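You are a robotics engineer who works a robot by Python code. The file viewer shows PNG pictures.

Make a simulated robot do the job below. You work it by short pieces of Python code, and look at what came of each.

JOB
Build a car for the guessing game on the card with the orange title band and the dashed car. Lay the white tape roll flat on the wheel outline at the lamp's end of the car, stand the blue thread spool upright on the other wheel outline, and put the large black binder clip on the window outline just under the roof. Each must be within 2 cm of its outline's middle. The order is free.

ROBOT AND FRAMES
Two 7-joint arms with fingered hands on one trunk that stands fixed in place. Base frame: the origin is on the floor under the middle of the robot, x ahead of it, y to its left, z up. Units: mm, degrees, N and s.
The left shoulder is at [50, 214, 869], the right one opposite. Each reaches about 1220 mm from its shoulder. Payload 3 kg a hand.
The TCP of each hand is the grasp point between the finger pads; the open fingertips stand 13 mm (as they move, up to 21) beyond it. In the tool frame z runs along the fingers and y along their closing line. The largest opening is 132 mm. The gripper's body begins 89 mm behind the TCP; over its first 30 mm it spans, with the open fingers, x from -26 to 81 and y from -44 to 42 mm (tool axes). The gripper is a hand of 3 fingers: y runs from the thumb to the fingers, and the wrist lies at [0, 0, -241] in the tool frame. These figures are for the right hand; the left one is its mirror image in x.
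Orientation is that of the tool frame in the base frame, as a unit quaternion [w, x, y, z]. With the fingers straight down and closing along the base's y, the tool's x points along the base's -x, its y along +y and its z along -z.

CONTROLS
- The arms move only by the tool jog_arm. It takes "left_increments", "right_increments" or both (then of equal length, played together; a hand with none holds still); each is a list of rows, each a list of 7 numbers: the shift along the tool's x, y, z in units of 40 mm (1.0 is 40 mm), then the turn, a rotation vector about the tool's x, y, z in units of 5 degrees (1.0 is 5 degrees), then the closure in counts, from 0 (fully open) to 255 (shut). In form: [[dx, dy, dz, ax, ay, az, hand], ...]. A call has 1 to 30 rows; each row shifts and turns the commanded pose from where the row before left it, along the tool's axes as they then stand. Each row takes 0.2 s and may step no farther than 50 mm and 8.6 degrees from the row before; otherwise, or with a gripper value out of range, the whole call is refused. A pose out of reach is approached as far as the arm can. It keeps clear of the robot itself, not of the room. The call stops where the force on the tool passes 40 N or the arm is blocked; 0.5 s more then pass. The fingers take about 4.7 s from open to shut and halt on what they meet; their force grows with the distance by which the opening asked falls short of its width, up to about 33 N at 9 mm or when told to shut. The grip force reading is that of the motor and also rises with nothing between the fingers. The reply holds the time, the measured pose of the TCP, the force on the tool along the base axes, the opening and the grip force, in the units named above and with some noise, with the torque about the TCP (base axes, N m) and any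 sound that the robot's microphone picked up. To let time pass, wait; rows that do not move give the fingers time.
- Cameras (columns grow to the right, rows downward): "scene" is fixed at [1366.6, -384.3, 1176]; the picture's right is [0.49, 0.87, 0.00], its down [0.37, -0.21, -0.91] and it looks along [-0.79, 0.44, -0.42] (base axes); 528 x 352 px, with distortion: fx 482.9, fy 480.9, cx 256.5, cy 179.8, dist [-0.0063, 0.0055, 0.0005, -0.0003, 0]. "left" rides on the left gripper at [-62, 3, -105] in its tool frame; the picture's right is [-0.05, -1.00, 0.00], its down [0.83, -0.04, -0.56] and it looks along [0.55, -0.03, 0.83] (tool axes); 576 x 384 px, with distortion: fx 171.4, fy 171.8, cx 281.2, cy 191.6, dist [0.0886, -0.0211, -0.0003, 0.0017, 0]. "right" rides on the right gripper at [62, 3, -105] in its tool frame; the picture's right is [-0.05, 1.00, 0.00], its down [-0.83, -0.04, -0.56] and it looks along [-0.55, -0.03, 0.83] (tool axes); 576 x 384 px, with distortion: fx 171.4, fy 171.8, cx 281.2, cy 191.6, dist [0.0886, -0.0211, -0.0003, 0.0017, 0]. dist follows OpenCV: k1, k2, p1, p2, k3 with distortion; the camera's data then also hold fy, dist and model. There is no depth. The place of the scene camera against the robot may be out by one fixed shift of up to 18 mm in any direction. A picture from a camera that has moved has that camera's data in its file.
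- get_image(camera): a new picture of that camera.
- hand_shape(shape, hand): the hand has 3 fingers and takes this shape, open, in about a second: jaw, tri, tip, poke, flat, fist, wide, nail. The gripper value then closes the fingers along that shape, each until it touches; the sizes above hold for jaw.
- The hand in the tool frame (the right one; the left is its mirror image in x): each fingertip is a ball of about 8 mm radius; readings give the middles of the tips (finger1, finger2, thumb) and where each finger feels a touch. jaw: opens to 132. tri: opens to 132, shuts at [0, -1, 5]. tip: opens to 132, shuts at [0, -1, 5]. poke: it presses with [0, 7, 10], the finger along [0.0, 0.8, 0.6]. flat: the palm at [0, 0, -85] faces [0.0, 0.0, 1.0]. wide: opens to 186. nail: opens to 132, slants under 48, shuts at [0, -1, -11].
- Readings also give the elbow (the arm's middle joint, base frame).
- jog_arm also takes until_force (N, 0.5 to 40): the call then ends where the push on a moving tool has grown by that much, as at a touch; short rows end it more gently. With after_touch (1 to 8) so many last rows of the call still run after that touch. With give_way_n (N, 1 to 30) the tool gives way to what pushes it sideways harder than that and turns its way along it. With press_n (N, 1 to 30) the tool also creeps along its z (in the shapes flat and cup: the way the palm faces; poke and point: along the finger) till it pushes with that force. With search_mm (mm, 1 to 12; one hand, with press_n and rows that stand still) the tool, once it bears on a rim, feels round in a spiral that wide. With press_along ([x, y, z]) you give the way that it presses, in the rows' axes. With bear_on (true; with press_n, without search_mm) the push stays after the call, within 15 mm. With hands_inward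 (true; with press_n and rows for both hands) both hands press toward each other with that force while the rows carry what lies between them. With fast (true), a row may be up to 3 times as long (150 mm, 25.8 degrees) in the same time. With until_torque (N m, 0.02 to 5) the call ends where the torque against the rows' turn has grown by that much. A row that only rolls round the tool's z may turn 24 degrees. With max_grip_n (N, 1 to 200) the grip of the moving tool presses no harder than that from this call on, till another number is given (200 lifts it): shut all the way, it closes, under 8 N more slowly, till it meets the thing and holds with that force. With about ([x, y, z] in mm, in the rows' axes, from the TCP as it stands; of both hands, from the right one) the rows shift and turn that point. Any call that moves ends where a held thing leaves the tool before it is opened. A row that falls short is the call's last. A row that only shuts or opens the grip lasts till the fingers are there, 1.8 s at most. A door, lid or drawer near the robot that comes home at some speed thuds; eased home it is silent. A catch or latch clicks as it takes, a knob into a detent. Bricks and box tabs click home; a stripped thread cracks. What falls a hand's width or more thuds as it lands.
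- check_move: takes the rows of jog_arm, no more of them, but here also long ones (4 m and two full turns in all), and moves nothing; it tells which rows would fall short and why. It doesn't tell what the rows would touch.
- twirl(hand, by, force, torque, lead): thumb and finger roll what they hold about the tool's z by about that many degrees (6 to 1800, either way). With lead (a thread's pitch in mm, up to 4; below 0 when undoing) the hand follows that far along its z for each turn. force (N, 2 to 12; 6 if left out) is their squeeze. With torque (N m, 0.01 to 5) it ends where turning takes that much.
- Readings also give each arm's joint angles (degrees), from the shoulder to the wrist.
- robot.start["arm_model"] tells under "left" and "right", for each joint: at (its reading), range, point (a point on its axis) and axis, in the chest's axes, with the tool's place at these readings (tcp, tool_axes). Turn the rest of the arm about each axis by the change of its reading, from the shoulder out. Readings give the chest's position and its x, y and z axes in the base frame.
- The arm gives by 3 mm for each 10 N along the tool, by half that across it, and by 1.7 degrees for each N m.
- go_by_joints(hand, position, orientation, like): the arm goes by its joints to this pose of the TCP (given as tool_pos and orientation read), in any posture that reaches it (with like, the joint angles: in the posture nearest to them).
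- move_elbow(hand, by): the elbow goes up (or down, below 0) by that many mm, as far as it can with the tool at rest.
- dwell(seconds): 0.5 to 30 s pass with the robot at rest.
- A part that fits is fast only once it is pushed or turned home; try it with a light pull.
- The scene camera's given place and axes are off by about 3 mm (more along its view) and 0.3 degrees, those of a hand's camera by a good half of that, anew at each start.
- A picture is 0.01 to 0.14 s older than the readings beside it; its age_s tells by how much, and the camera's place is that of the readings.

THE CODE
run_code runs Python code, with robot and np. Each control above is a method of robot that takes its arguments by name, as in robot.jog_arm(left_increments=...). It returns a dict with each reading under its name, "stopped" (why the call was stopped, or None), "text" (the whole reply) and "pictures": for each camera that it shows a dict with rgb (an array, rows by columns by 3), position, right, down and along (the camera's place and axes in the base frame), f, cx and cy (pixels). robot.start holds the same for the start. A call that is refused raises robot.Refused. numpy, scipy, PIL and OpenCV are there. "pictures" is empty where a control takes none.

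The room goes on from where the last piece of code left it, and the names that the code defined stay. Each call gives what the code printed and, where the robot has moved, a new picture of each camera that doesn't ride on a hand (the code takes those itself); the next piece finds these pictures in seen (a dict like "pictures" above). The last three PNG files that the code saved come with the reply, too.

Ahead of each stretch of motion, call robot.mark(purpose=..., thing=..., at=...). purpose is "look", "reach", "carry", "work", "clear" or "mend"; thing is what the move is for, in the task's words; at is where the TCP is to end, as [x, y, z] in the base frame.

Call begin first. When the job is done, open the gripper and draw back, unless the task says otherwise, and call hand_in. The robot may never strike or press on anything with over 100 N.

Request:
begin()

```text
The code runs in /workdir/runs/start0.
time_s: 0.0
left_tool_pos: [589.1, 223.4, 976.6]
left_orientation: [0.001, 0.001, 1.0, 0.001]
left_contact_force: [0.6, -0.3, -0.9]
left_moment: [0.0, 0.01, 0.0]
left_gripper_width: 132.1
left_gripper_force: 0.1
left_shape: jaw
left_fingertips: [[-12.0, 74.3, 4.9], [12.4, 74.0, 4.9], [-0.6, -74.7, 4.0]]
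left_joint angles: [0.2, 8.0, 0.8, 21.8, -1.5, 22.9, 89.8]
left_elbow: [374.4, 221.3, 1391.2]
right_tool_pos: [575.4, -257.8, 985.5]
right_orientation: [-0.001, 0.0, 1.0, 0.0]
right_contact_force: [-0.5, -1.0, -0.9]
right_moment: [0.04, 0.0, 0.02]
right_gripper_width: 131.7
right_gripper_force: 0.0
right_shape: jaw
right_fingertips: [[12.2, 74.0, 4.1], [-12.3, 74.0, 4.8], [0.2, -74.8, 4.6]]
right_joint angles: [5.8, 7.3, -1.1, 22.3, 2.1, 23.1, -95.8]
right_elbow: [360.1, -233.8, 1399.4]
chest position: [-0.2, 0.5, 953.5]
chest axes: [[1.0, 0.0, 0.0], [0.0, 1.0, 0.0], [0.0, 0.0, 1.0]]
at 0 s; pictures: scene
```

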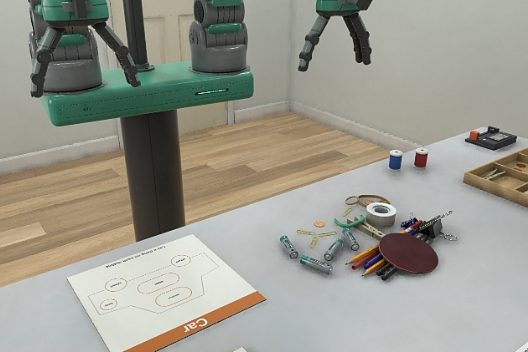

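```python
from PIL import Image
import cv2
print(robot.start.keys())
print(robot.start['text'])
P={}
for c in ['scene','left','right']:
    r=robot.get_image(camera=c)
    p=r['pictures'][c]
    P[c]=p
    print(c,{k:v for k,v in p.items() if k!='rgb'})
    im=Image.fromarray(p['rgb']); im=im.resize((im.width*3,im.height*3),Image.LANCZOS); im.save(c+'.png')
print(robot.start['arm_model'])
```

```text
dict_keys(['stopped', 'text', 'time_s', 'left_tool_pos', 'left_orientation', 'left_contact_force', 'left_moment', 'left_gripper_width', 'left_gripper_force', 'left_shape', 'left_fingertips', 'left_joint angles', 'left_elbow', 'right_tool_pos', 'right_orientation', 'right_contact_force', 'right_moment', 'right_gripper_width', 'right_gripper_force', 'right_shape', 'right_fingertips', 'right_joint angles', 'right_elbow', 'chest position', 'chest axes', 'pictures', 'arm_model'])
time_s: 0.0
left_tool_pos: [589.1, 223.4, 976.6]
left_orientation: [0.001, 0.001, 1.0, 0.001]
left_contact_force: [0.6, -0.3, -0.9]
left_moment: [0.0, 0.01, 0.0]
left_gripper_width: 132.1
left_gripper_force: 0.1
left_shape: jaw
left_fingertips: [[-12.0, 74.3, 4.9], [12.4, 74.0, 4.9], [-0.6, -74.7, 4.0]]
left_joint angles: [0.2, 8.0, 0.8, 21.8, -1.5, 22.9, 89.8]
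left_elbow: [374.4, 221.3, 1391.2]
right_tool_pos: [575.4, -257.8, 985.5]
right_orientation: [-0.001, 0.0, 1.0, 0.0]
right_contact_force: [-0.5, -1.0, -0.9]
right_moment: [0.04, 0.0, 0.02]
right_gripper_width: 131.7
right_gripper_force: 0.0
right_shape: jaw
right_fingertips: [[12.2, 74.0, 4.1], [-12.3, 74.0, 4.8], [0.2, -74.8, 4.6]]
right_joint angles: [5.8, 7.3, -1.1, 22.3, 2.1, 23.1, -95.8]
right_elbow: [360.1, -233.8, 1399.4]
chest position: [-0.2, 0.5, 953.5]
chest axes: [[1.0, 0.0, 0.0], [0.0, 1.0, 0.0], [0.0, 0.0, 1.0]]
scene {'position': array([1366.6, -384.3, 1176. ]), 'right': array([0.4879, 0.8729, 0.    ]), 'down': array([ 0.3694, -0.2064, -0.9061]), 'along': array([-0.7909,  0.4421, -0.4231]), 'f': 482.9, 'cx': 256.5, 'cy': 179.8, 'fy': 480.9, 'dist': array([-0.0063,  0.0055,  0.0005, -0.0003,  0.    ]), 'model': 'radial', 'age_s': 0.039}
left {'position': array([ 652.1,  224.8, 1081. ]), 'right': array([ 0.051 , -0.9987,  0.0011]), 'down': array([-0.8317, -0.0419,  0.5537]), 'along': array([-0.5528, -0.0291, -0.8328]), 'f': 171.4, 'cx': 281.2, 'cy': 191.6, 'fy': 171.8, 'dist': array([ 0.0886, -0.0211, -0.0003,  0.0017,  0.    ]), 'model': 'radial', 'age_s': 0.049}
right {'position': array([ 513.5, -252.7, 1092.3]), 'right': array([ 0.051 ,  0.9987, -0.0013]), 'down': array([ 0.8299, -0.0417,  0.5564]), 'along': array([ 0.5556, -0.0295, -0.8309]), 'f': 171.4, 'cx': 281.2, 'cy': 191.6, 'fy': 171.8, 'dist': array([ 0.0886, -0.0211, -0.0003,  0.0017,  0.    ]), 'model': 'radial', 'age_s': 0.039}
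{'left': {'at': [0.16, 8.01, 0.76, 21.81, -1.51, 22.9, 89.76], 'range': [[-141.0, 141.0], [-24.0, 37.0], [-36.0, 36.0], [-17.0, 37.0], [-164.0, 164.0], [-39.0, 39.0], [-172.0, 172.0]], 'point': [[50.0, 213.8, -85.0], [81.5, 213.8, 147.8], [143.2, 215.0, 286.2], [374.2, 221.9, 437.6], [444.8, 222.2, 410.1], [589.6, 222.8, 263.7], [589.6, 222.8, 203.7]], 'axis': [[0.0, 0.0, 1.0], [-0.0086, 3.0, 0.0], [-1.8266, -0.0052, 0.8146], [-0.0549, 3.9984, -0.0975], [-0.9317, -0.0039, 0.3631], [-0.0125, 3.0, 0.0003], [-0.0001, -0.0001, 1.0]], 'slides': [False, False, False, False, False, False, False], 'tcp': [589.6, 222.8, 22.4], 'tool_axes': [[-1.0, 0.0001, -0.0001], [0.0001, 1.0, 0.0001], [0.0001, 0.0001, -1.0]]}, 'right': {'at': [5.82, 7.27, -1.05, 22.25, 2.09, 23.06, -95.78], 'range': [[-141.0, 141.0], [-24.0, 37.0], [-36.0, 36.0], [-17.0, 37.0], [-164.0, 164.0], [-39.0, 39.0], [-172.0, 172.0]], 'point': [[50.0, -213.7, -85.0], [78.5, -216.7, 148.5], [134.6, -221.0, 289.2], [360.2, -235.5, 446.1], [430.6, -242.6, 419.2], [575.3, -257.3, 273.8], [575.3, -257.3, 213.8]], 'axis': [[0.0, 0.0, -1.0], [0.3044, 2.9845, 0.0], [1.8473, -0.1884, -0.7429], [0.3511, 3.9822, -0.1366], [0.93, -0.0942, -0.3553], [0.3022, 2.9847, -0.0003], [0.0, -0.0001, -1.0]], 'slides': [False, False, False, False, False, False, False], 'tcp': [575.3, -257.3, 32.4], 'tool_axes': [[-1.0, 0.0, 0.0], [0.0, 1.0, -0.0001], [0.0, -0.0001, -1.0]]}}
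at 0 s; pictures: scene.png, left.png, right.png
```

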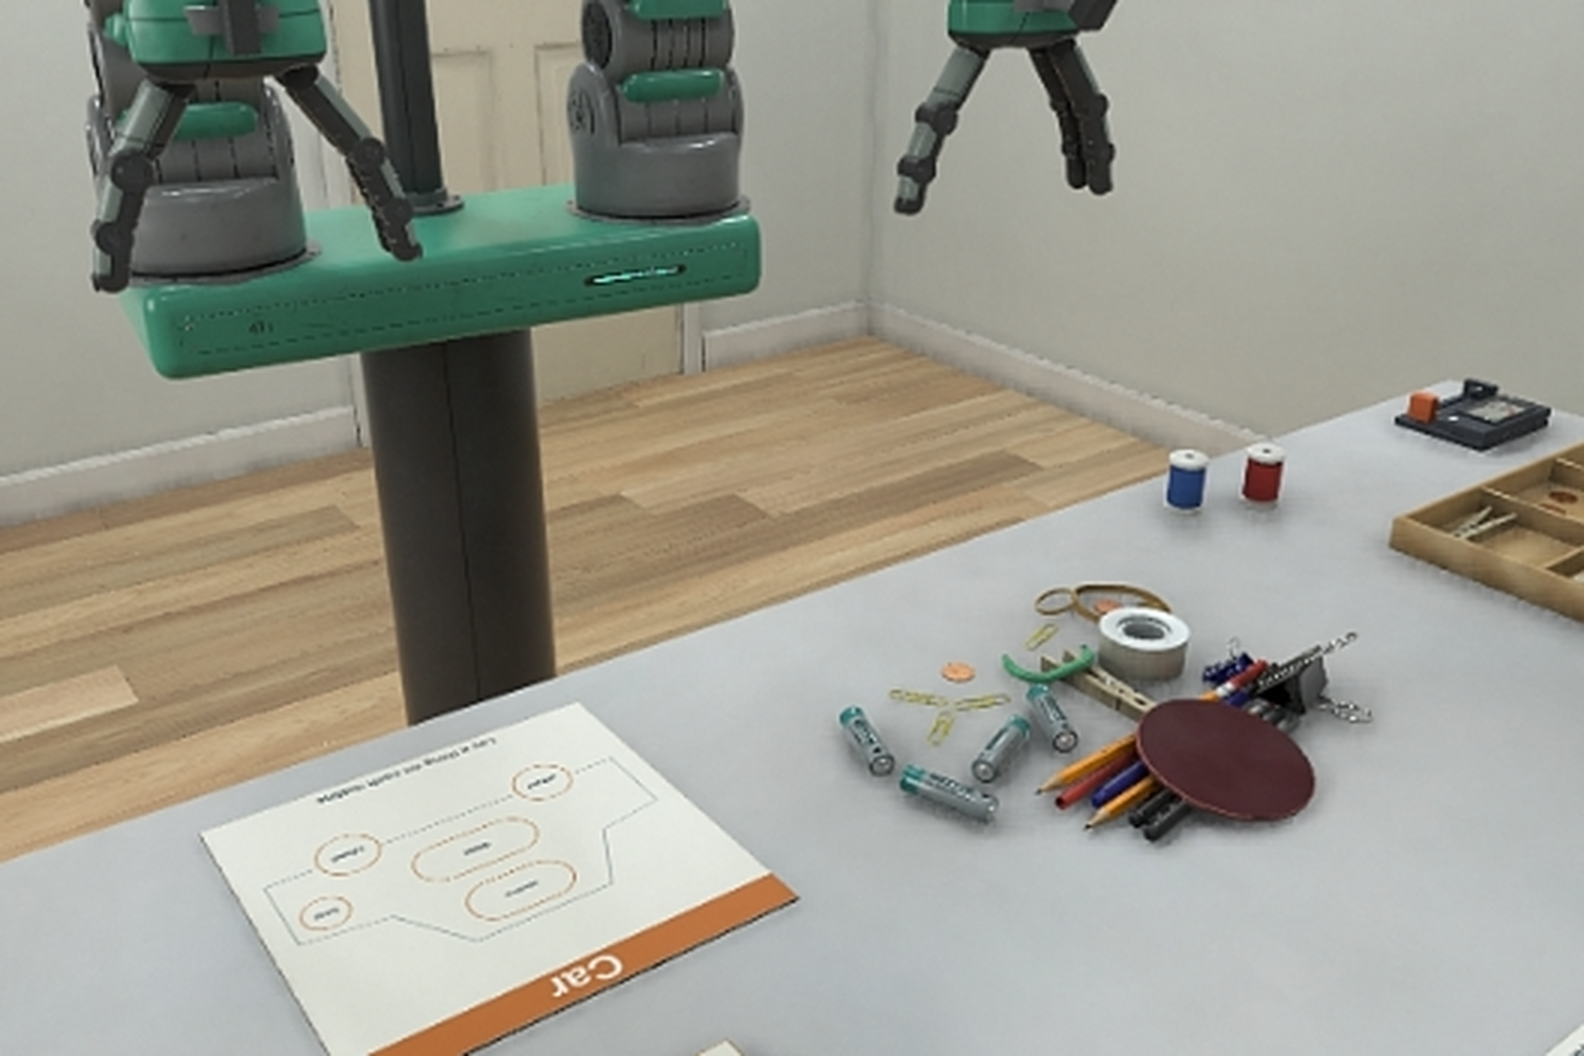

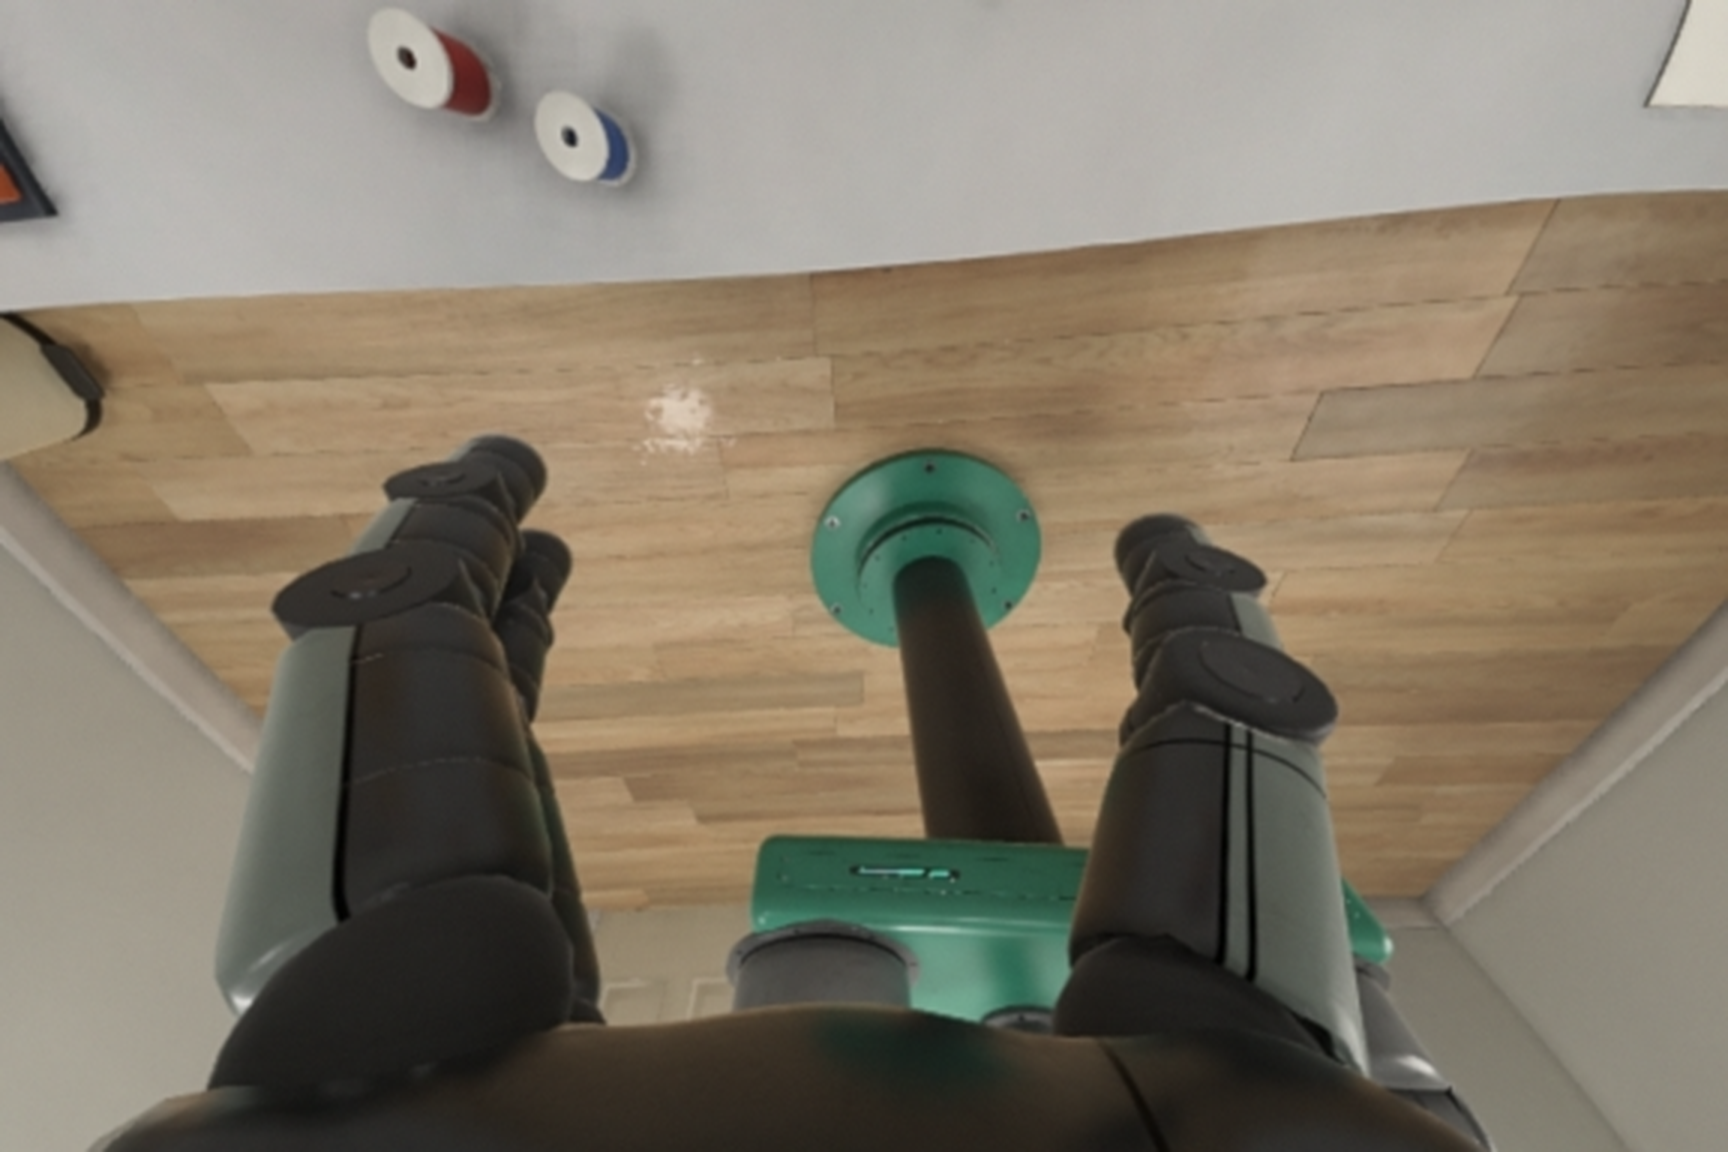

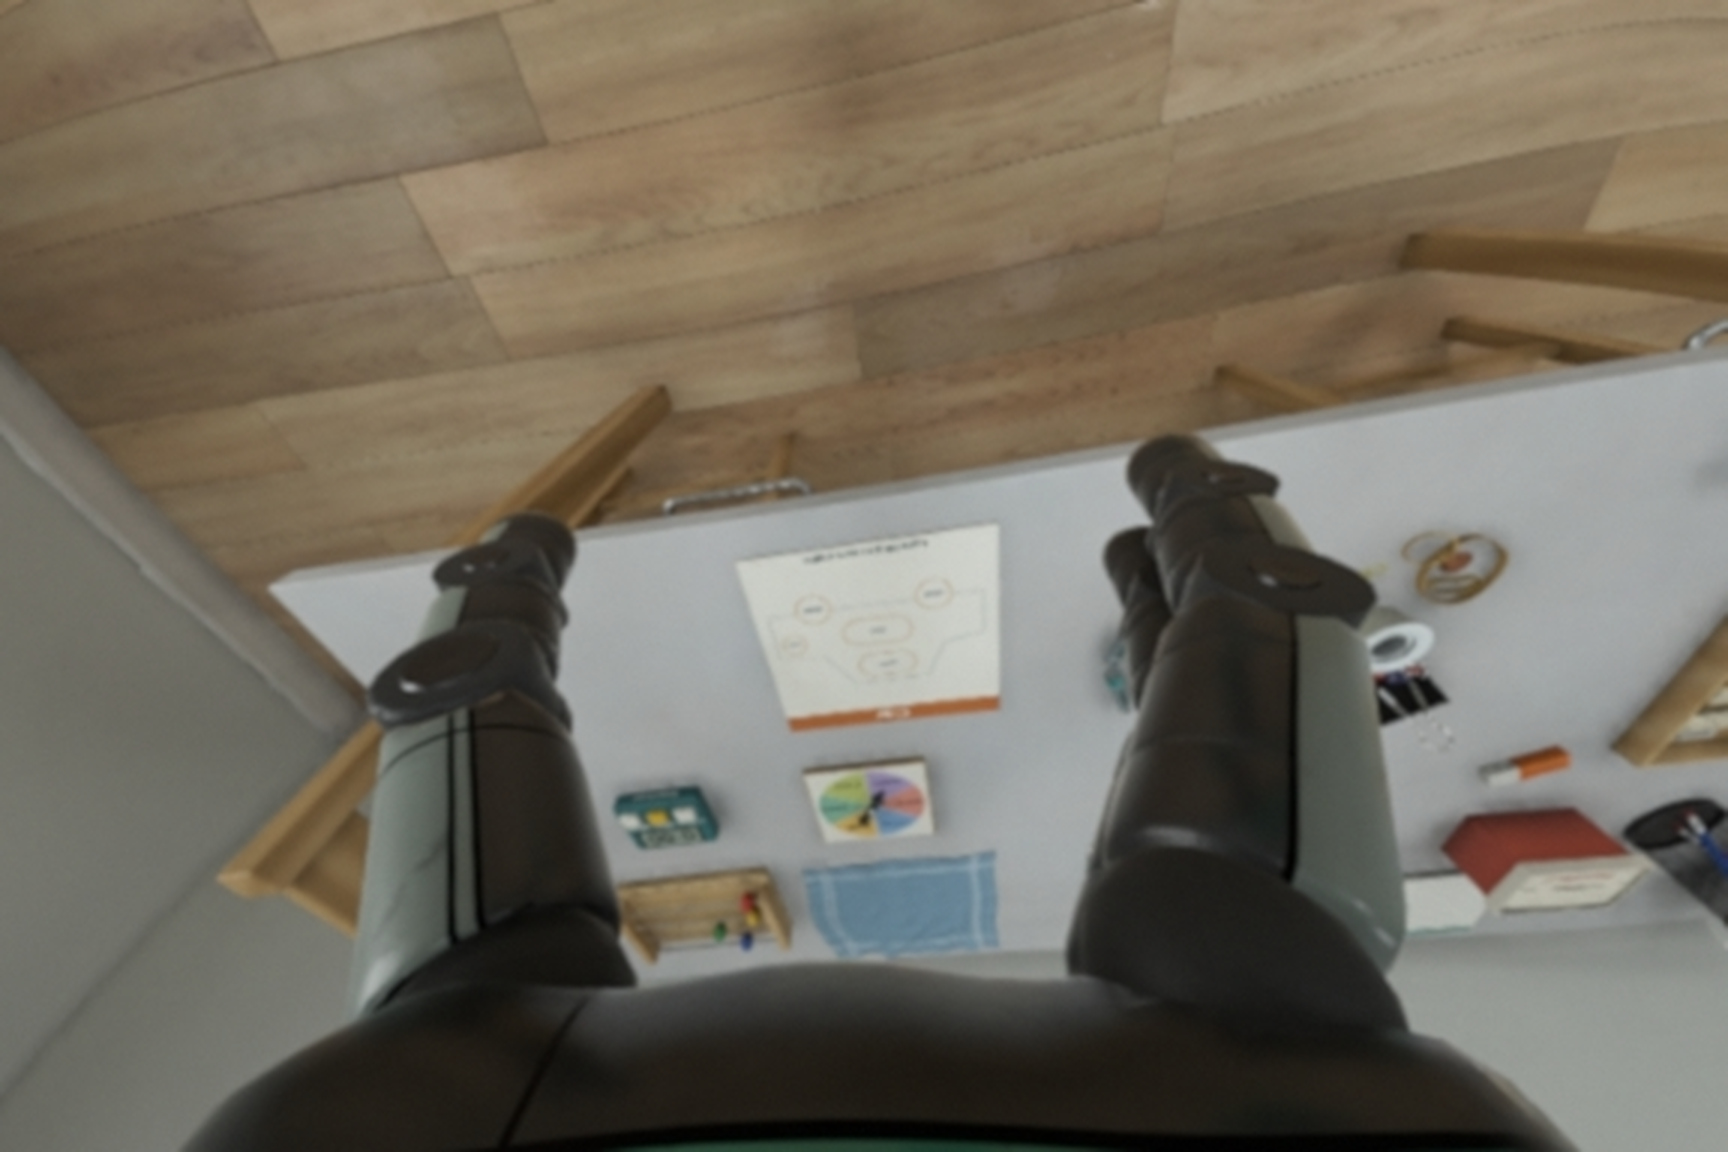

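```python
def grab(c,n=8):
    ps=[robot.get_image(camera=c)['pictures'][c] for _ in range(n)]
    p=dict(ps[-1]); p['rgb']=np.mean([q['rgb'].astype(float) for q in ps],0)
    for k in ['position','right','down','along']:
        p[k]=np.mean([q[k] for q in ps],0)
    return p
def crop(p,x0,y0,x1,y1,name,s=10,grid=10,gamma=1.0,pts=None):
    a=np.clip(p['rgb'],0,255)/255.
    a=(a**gamma*255).astype(np.float32)
    # pixel centre u -> (u-x0+0.5)*s
    a=cv2.resize(a[y0:y1,x0:x1],None,fx=s,fy=s,interpolation=cv2.INTER_CUBIC)
    a=np.ascontiguousarray(np.clip(a,0,255).astype(np.uint8))
    if grid:
        for u in range((x0//grid+1)*grid,x1,grid):
            X=int((u-x0+0.5)*s); cv2.line(a,(X,0),(X,10),(255,0,0),1); cv2.putText(a,str(u),(X-12,24),0,0.4,(255,0,0),1)
        for v in range((y0//grid+1)*grid,y1,grid):
            Y=int((v-y0+0.5)*s); cv2.line(a,(0,Y),(10,Y),(255,0,0),1); cv2.putText(a,str(v),(12,Y+4),0,0.4,(255,0,0),1)
    if pts is not None:
        for u,v in pts:
            cv2.circle(a,(int((u-x0+0.5)*s),int((v-y0+0.5)*s)),2,(0,255,0),-1)
    Image.fromarray(a).save(name)
def K(p): return np.array([[p['f'],0,p['cx']],[0,p['fy'],p['cy']],[0,0,1]])
def Rc(p): return np.array([p['right'],p['down'],p['along']])
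def ray(p,uv):
    n=cv2.undistortPointsIter(np.array([[uv]],float),K(p),np.array(p['dist']),None,None,(3,100,1e-9))[0,0]
    d=Rc(p).T@np.array([n[0],n[1],1]); return np.array(p['position']),d/np.linalg.norm(d)
def onz(p,uv,z):
    o,d=ray(p,uv); return o+d*(z-o[2])/d[2]
def proj(p,X):
    X=np.atleast_2d(np.array(X,float)); c=(X-p['position'])@Rc(p).T
    return cv2.projectPoints(c,np.zeros(3),np.zeros(3),K(p),np.array(p['dist']))[0][:,0]
def tri(obs):
    A=np.zeros((3,3));b=np.zeros(3);rs=[ray(p,uv) for p,uv in obs]
    for o,d in rs:
        M=np.eye(3)-np.outer(d,d);A+=M;b+=M@o
    X=np.linalg.solve(A,b)
    return X,[float(np.linalg.norm(np.cross(X-o,d))) for o,d in rs]
np.set_printoptions(precision=1,suppress=True)
S0=grab('scene',12);L0=grab('left');R0=grab('right')
crop(S0,330,185,470,285,'a.png',s=11,gamma=0.7)
crop(S0,55,225,275,352,'b.png',s=7)
crop(R0,440,165,540,270,'c.png',s=11,gamma=0.7)
```

```text
at 0 s; pictures: a.png, b.png, c.png
```

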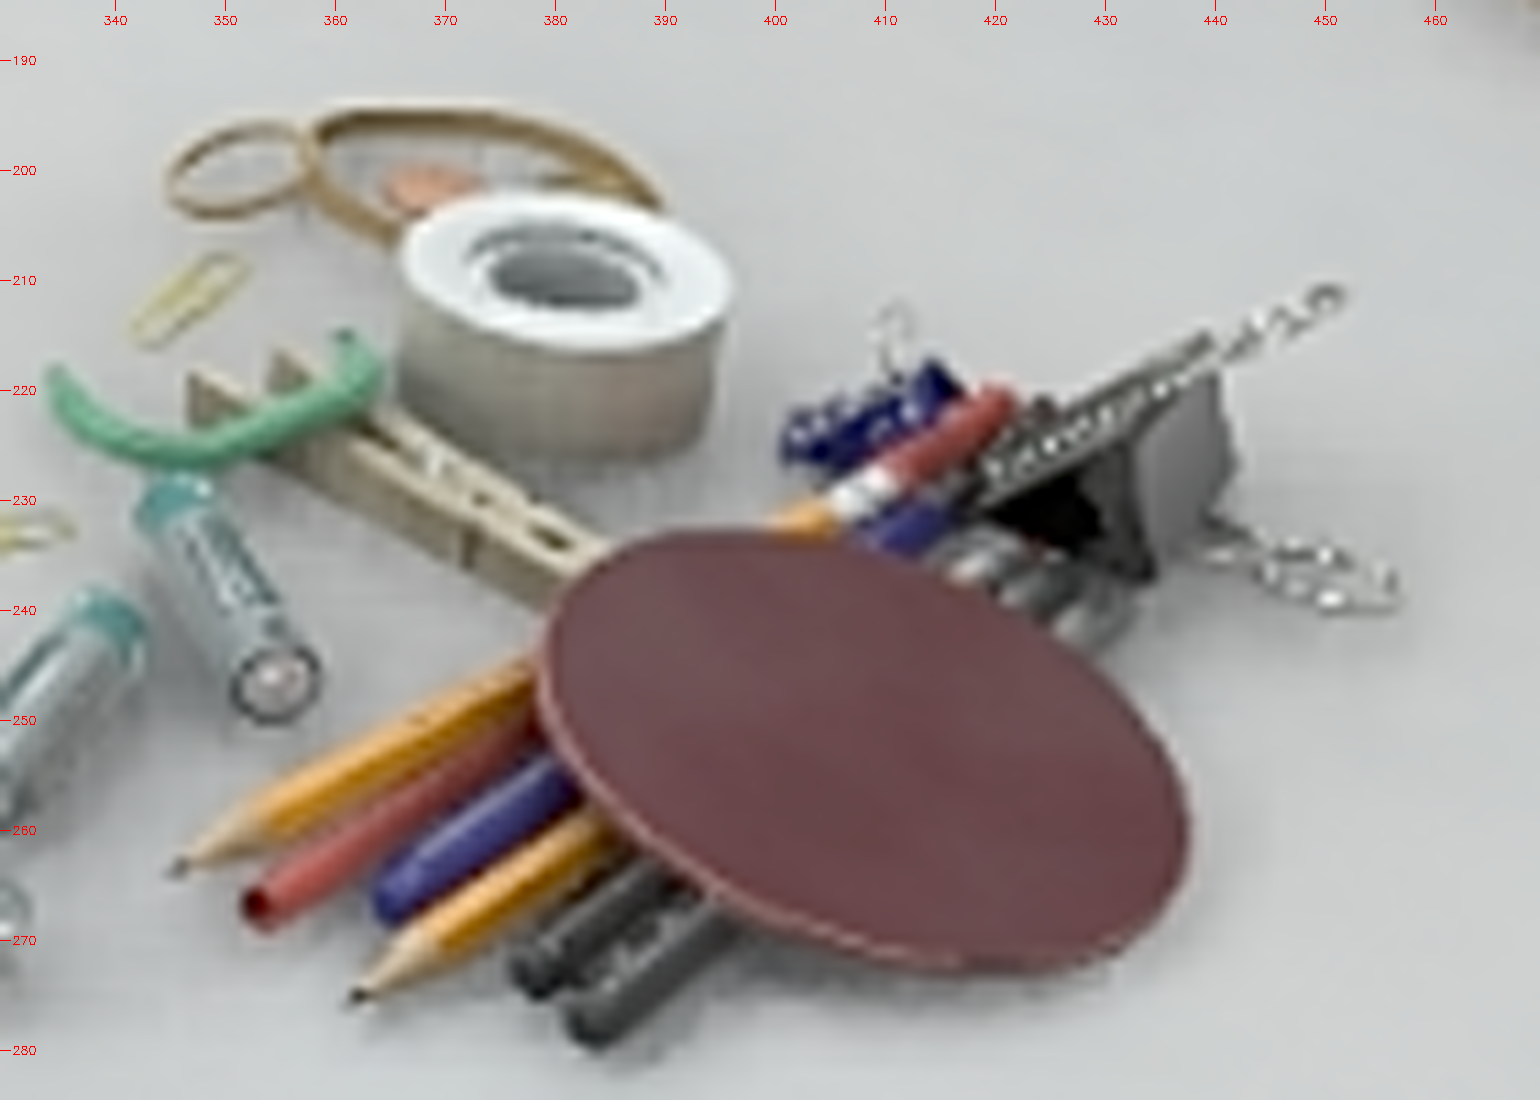

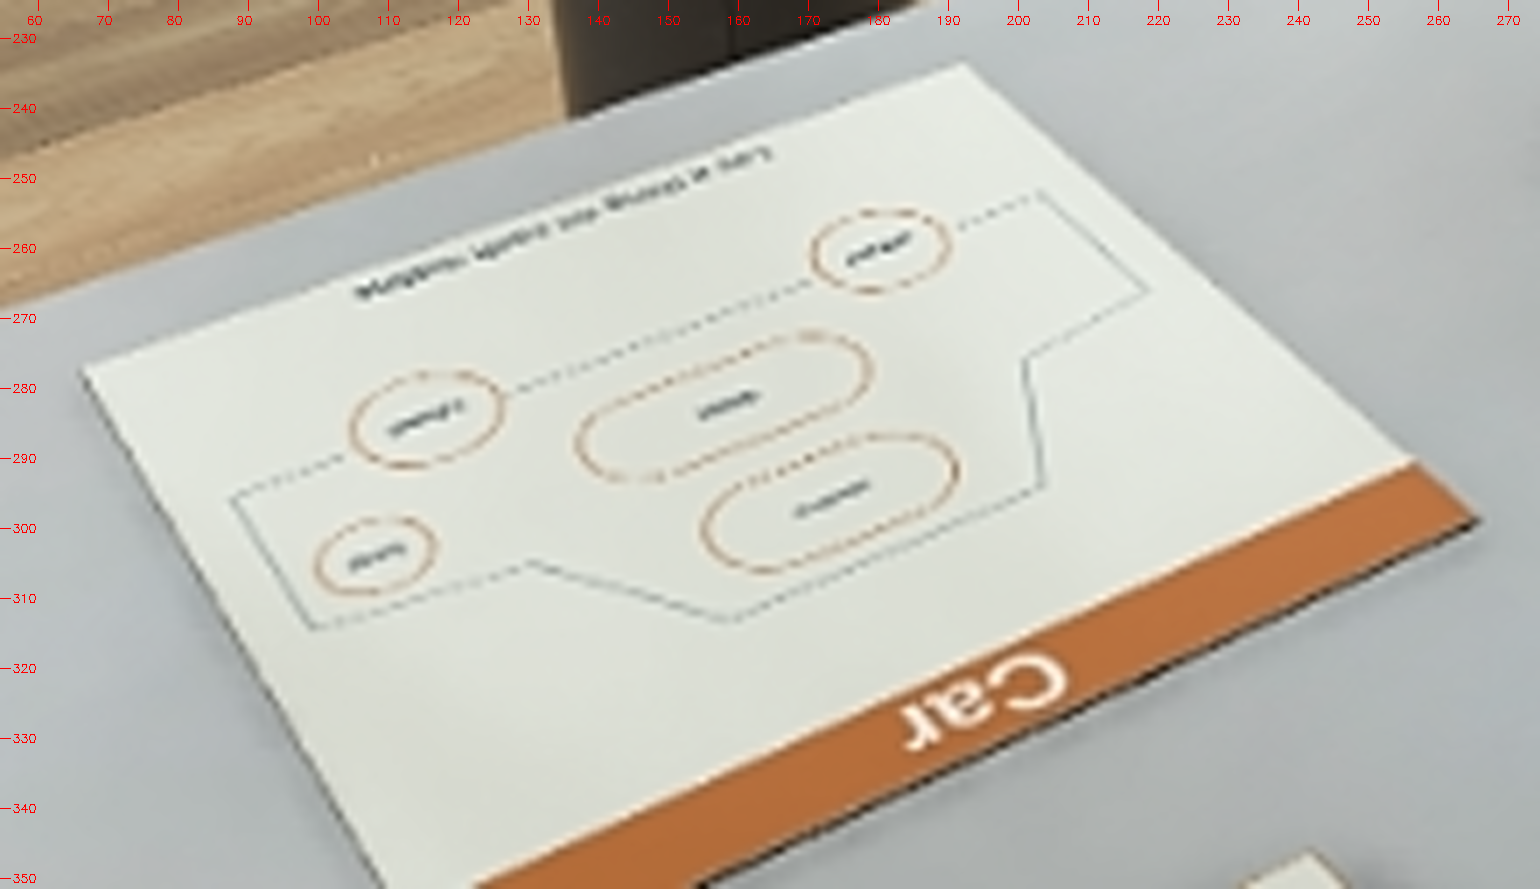

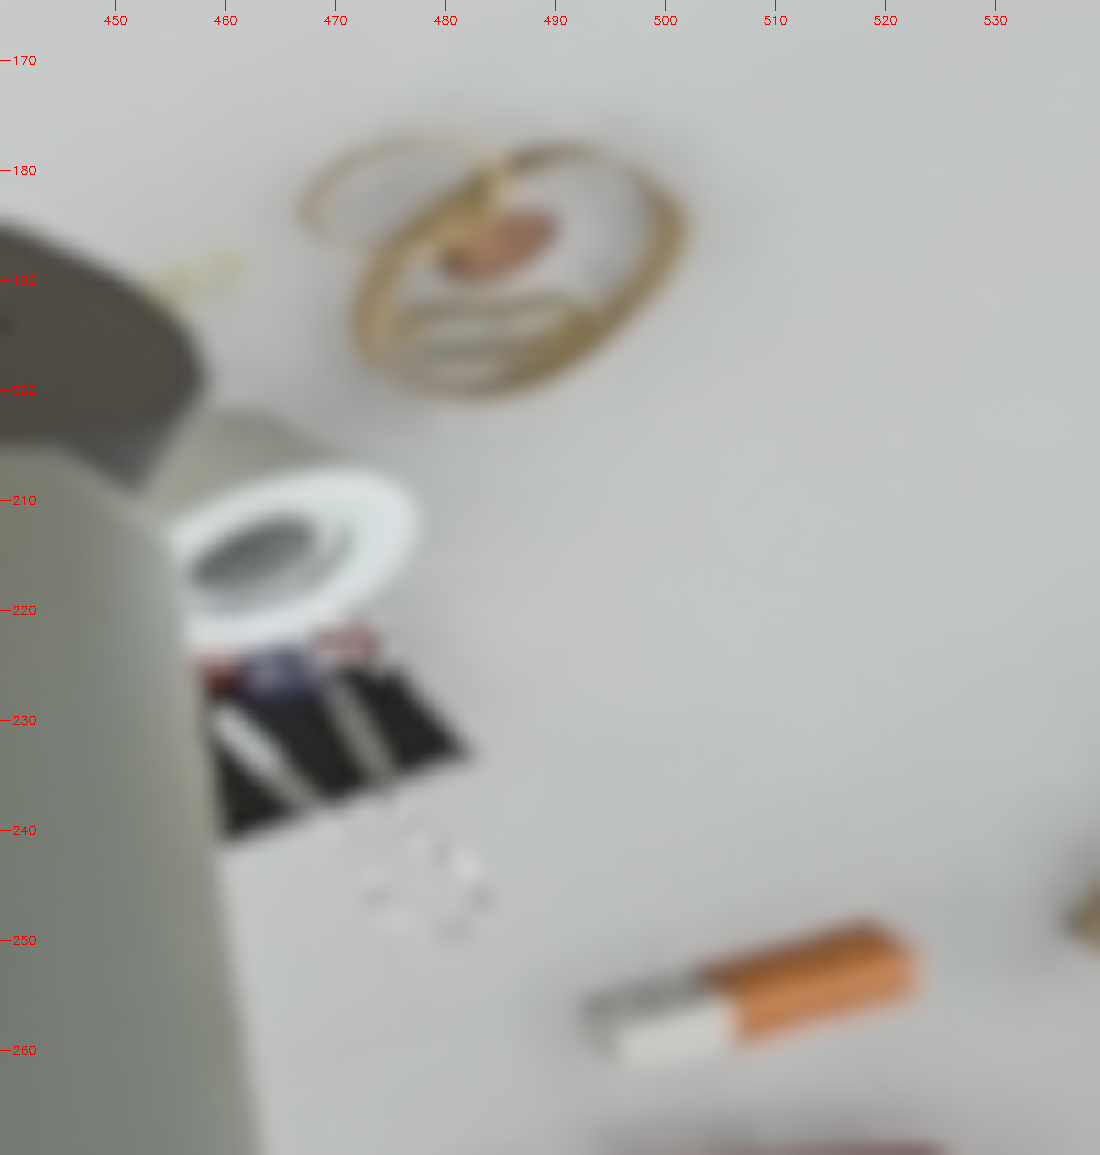

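```python
crop(R0,235,165,345,255,'a.png',s=12)
crop(S0,380,140,440,180,'b.png',s=20,grid=5)
crop(L0,110,0,230,75,'c.png',s=12)
```

```text
at 0 s; pictures: a.png, b.png, c.png
```

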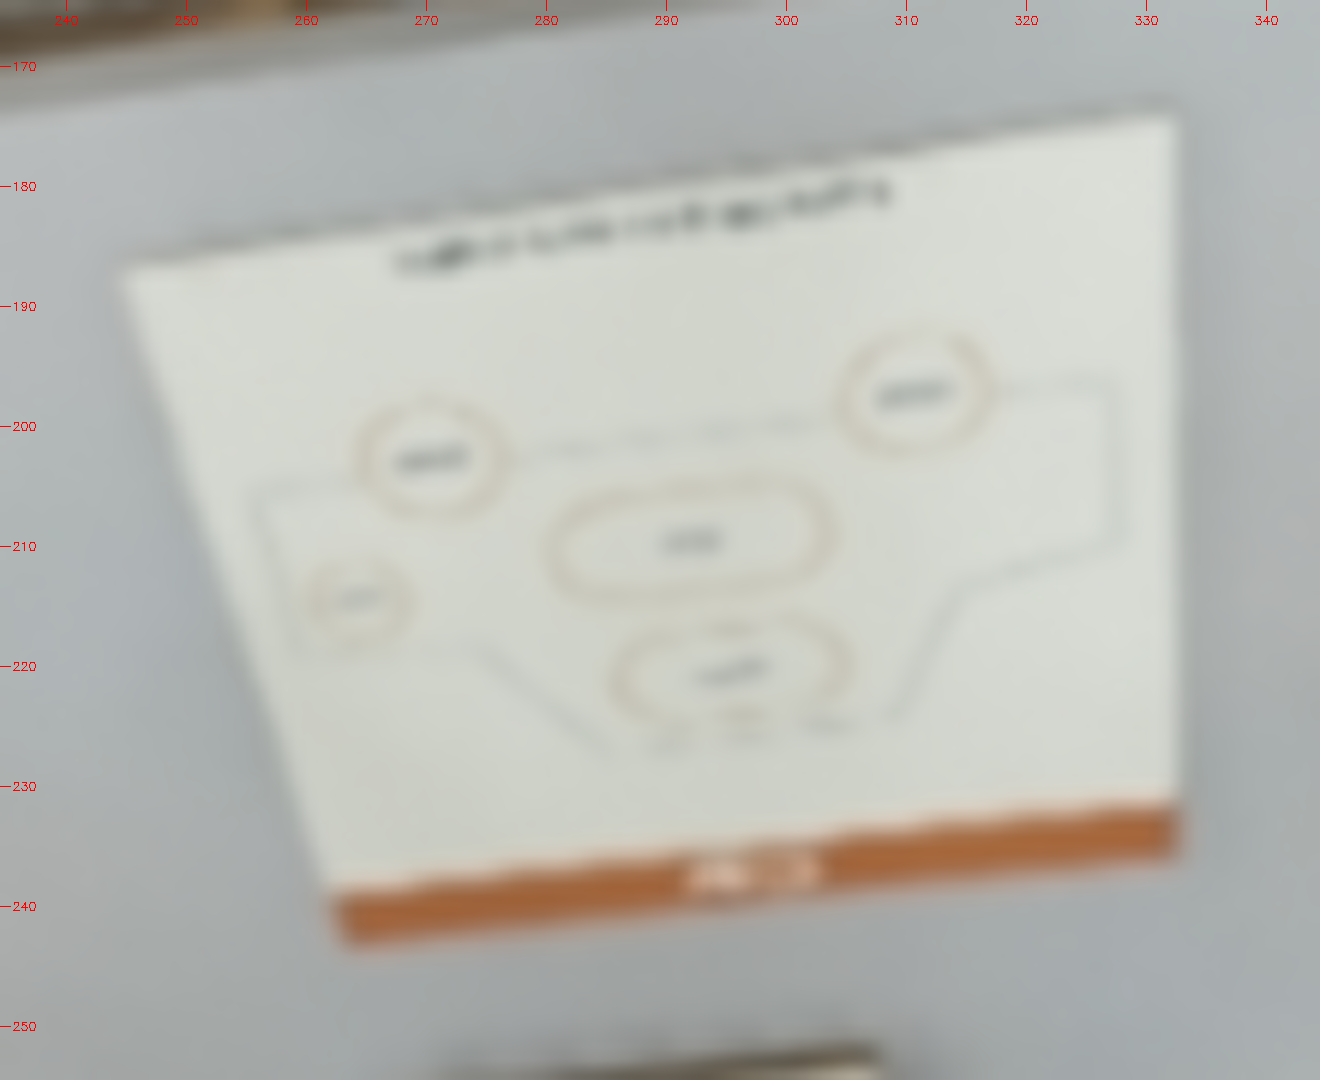

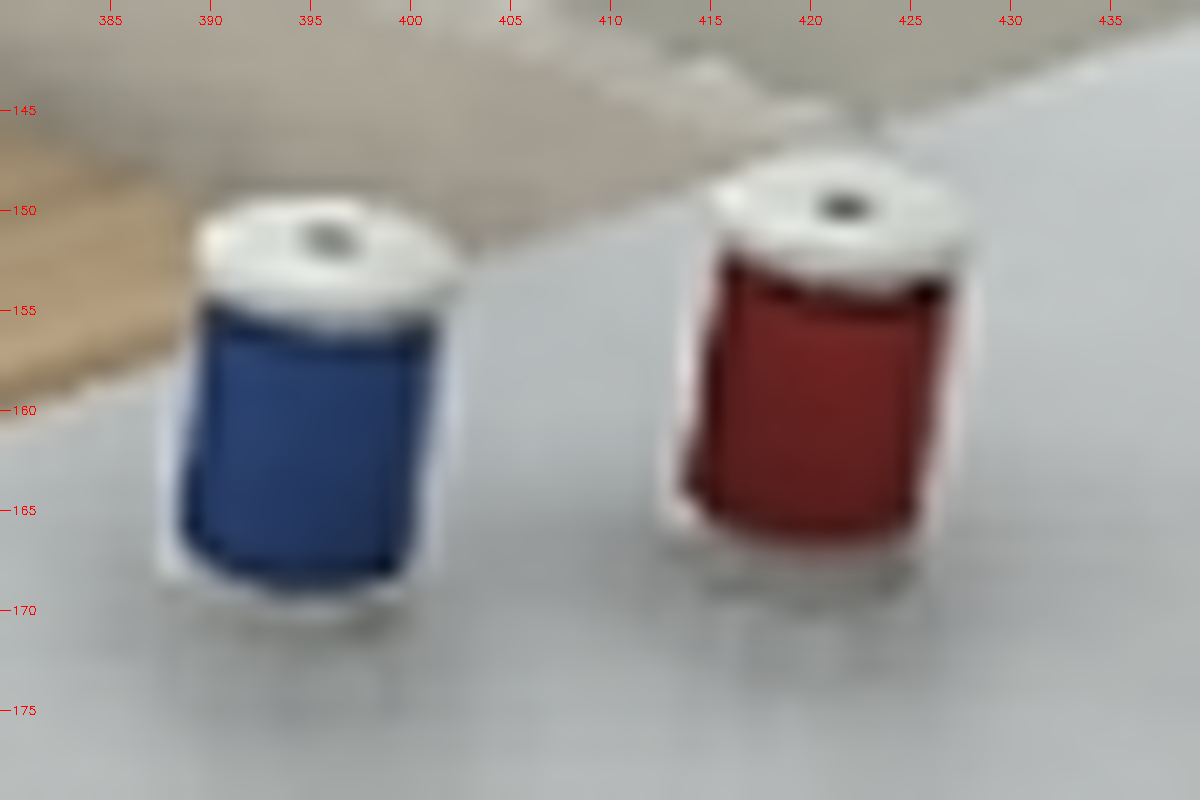

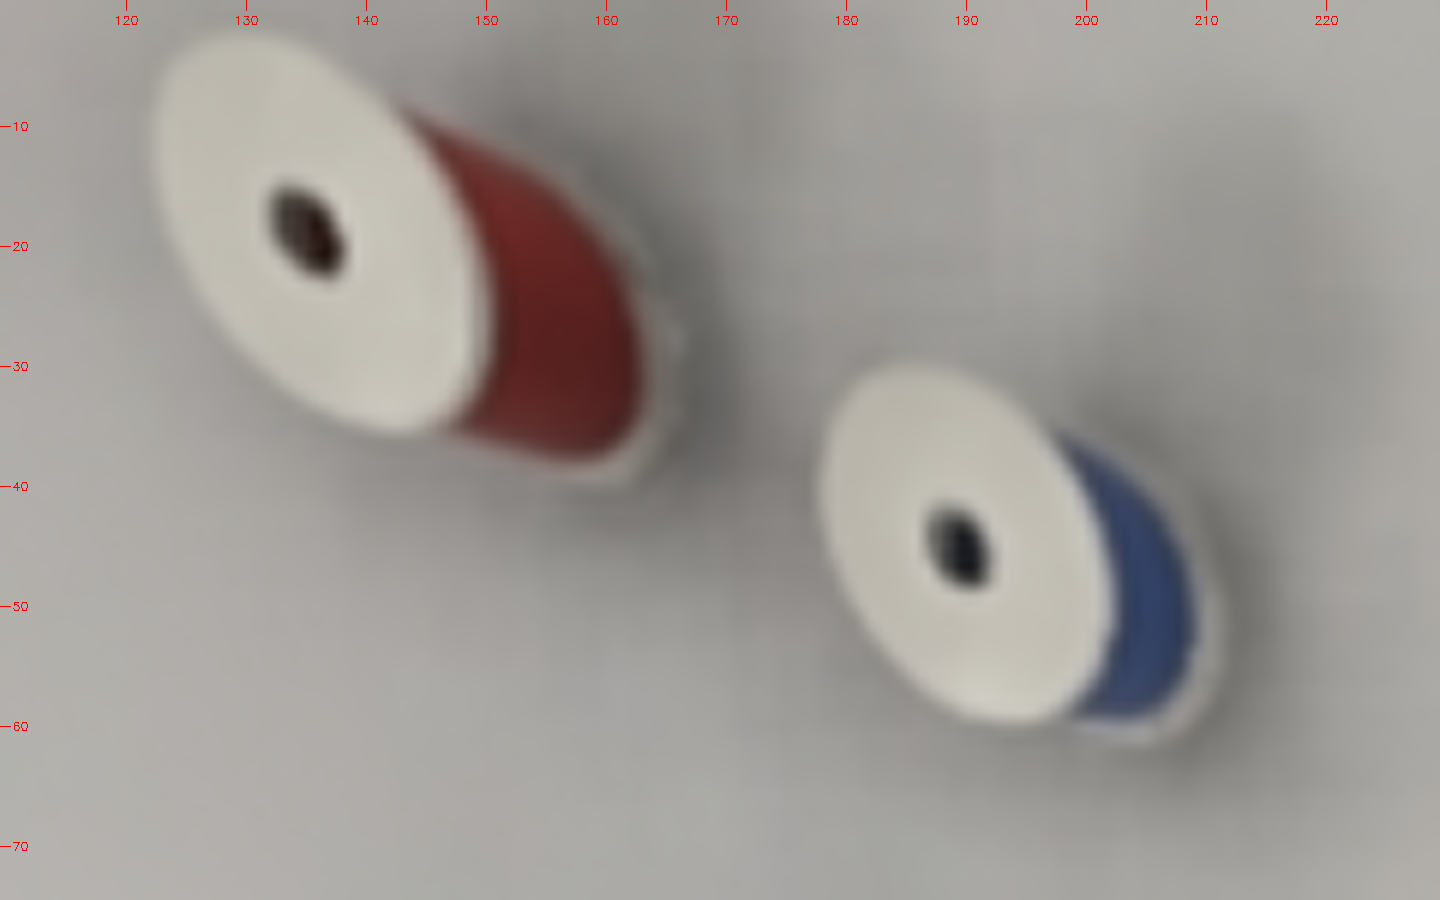

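```python
def px(X,Y,x0,y0,s): return (X/s+x0-0.5,Y/s+y0-0.5)
sc=lambda X,Y:px(X,Y,55,225,7); rc=lambda X,Y:px(X,Y,235,165,12); sp=lambda X,Y:px(X,Y,330,185,11); rp=lambda X,Y:px(X,Y,440,165,11)
F={'c1':[(S0,sc(82,368)),(R0,rc(120,270))],
'c2':[(S0,sc(963,61)),(R0,rc(1178,113)),(L0,(1648/3-.5,104/3-.5))],
'c3':[(S0,sc(1477,517)),(R0,rc(1180,858))],
'wl':[(S0,sc(427,418)),(R0,rc(432,460))],
'wo':[(S0,sc(880,250)),(R0,rc(914,394))],
'win':[(S0,sc(831,502)),(R0,rc(732,671))],
'door':[(S0,sc(726,407)),(R0,rc(691,541))],
'lamp':[(S0,sc(376,556)),(R0,rc(359,602))],
'blue':[(S0,px(328,241,380,140,20)),(L0,px(959,547,110,0,12))],
'red':[(S0,px(844,207,380,140,20)),(L0,px(307,233,110,0,12))],
'coin':[(S0,sp(432,188)),(R0,rp(497,246))],
'tape':[(S0,sp(568,270)),(R0,rp(270,555))],
}
for k,v in F.items(): print(k,*tri(v))
from scipy.spatial.transform import Rotation as Rot
def Rq(q): return Rot.from_quat([q[1],q[2],q[3],q[0]]).as_matrix()
st=robot.start
pts=[]
for h in ['left','right']:
    T=np.array(st[h+'_tool_pos'])+np.array(st[h+'_fingertips'])@Rq(st[h+'_orientation']).T
    pts+=list(proj(S0,T))
print(pts)
crop(S0,285,30,385,85,'a.png',s=12,pts=pts)
crop(S0,20,55,150,110,'b.png',s=12,pts=pts)
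```

```text
c1 [ 725.8 -347.6  749.2] [3.057950721873648, 3.0579507218737074]
c2 [ 705.7 -142.1  747.7] [4.741977892310134, 5.562797214550713, 3.030026793919207]
c3 [ 909.2 -119.   746.2] [4.783223855994826, 4.783223855994833]
wl [ 777.  -289.8  748.1] [3.873399986998778, 3.873399986998794]
wo [ 766.3 -188.3  747.4] [4.844247934180112, 4.84424793418013]
win [ 842.  -227.   746.7] [3.974747631753677, 3.974747631753717]
door [ 802.9 -235.5  747.2] [4.16189350914328, 4.161893509143245]
lamp [ 815.2 -309.4  748.1] [3.764137576108192, 3.764137576108173]
blue [673.6 341.2 794.5] [2.439018162012371, 2.439018162012455]
red [692.  398.2 793.2] [2.8928483524735715, 2.892848352473339]
coin [759.7 195.7 744.8] [6.273146432373141, 6.27314643237316]
tape [822.6 166.7 766.5] [5.822110564042298, 5.822110564042249]
[array([364.3,  64.4]), array([356.4,  62.4]), array([300.9,  70.7]), array([126.6,  83.4]), array([130.8,  87. ]), array([31.6, 96.9])]
at 0 s; pictures: a.png, b.png
```

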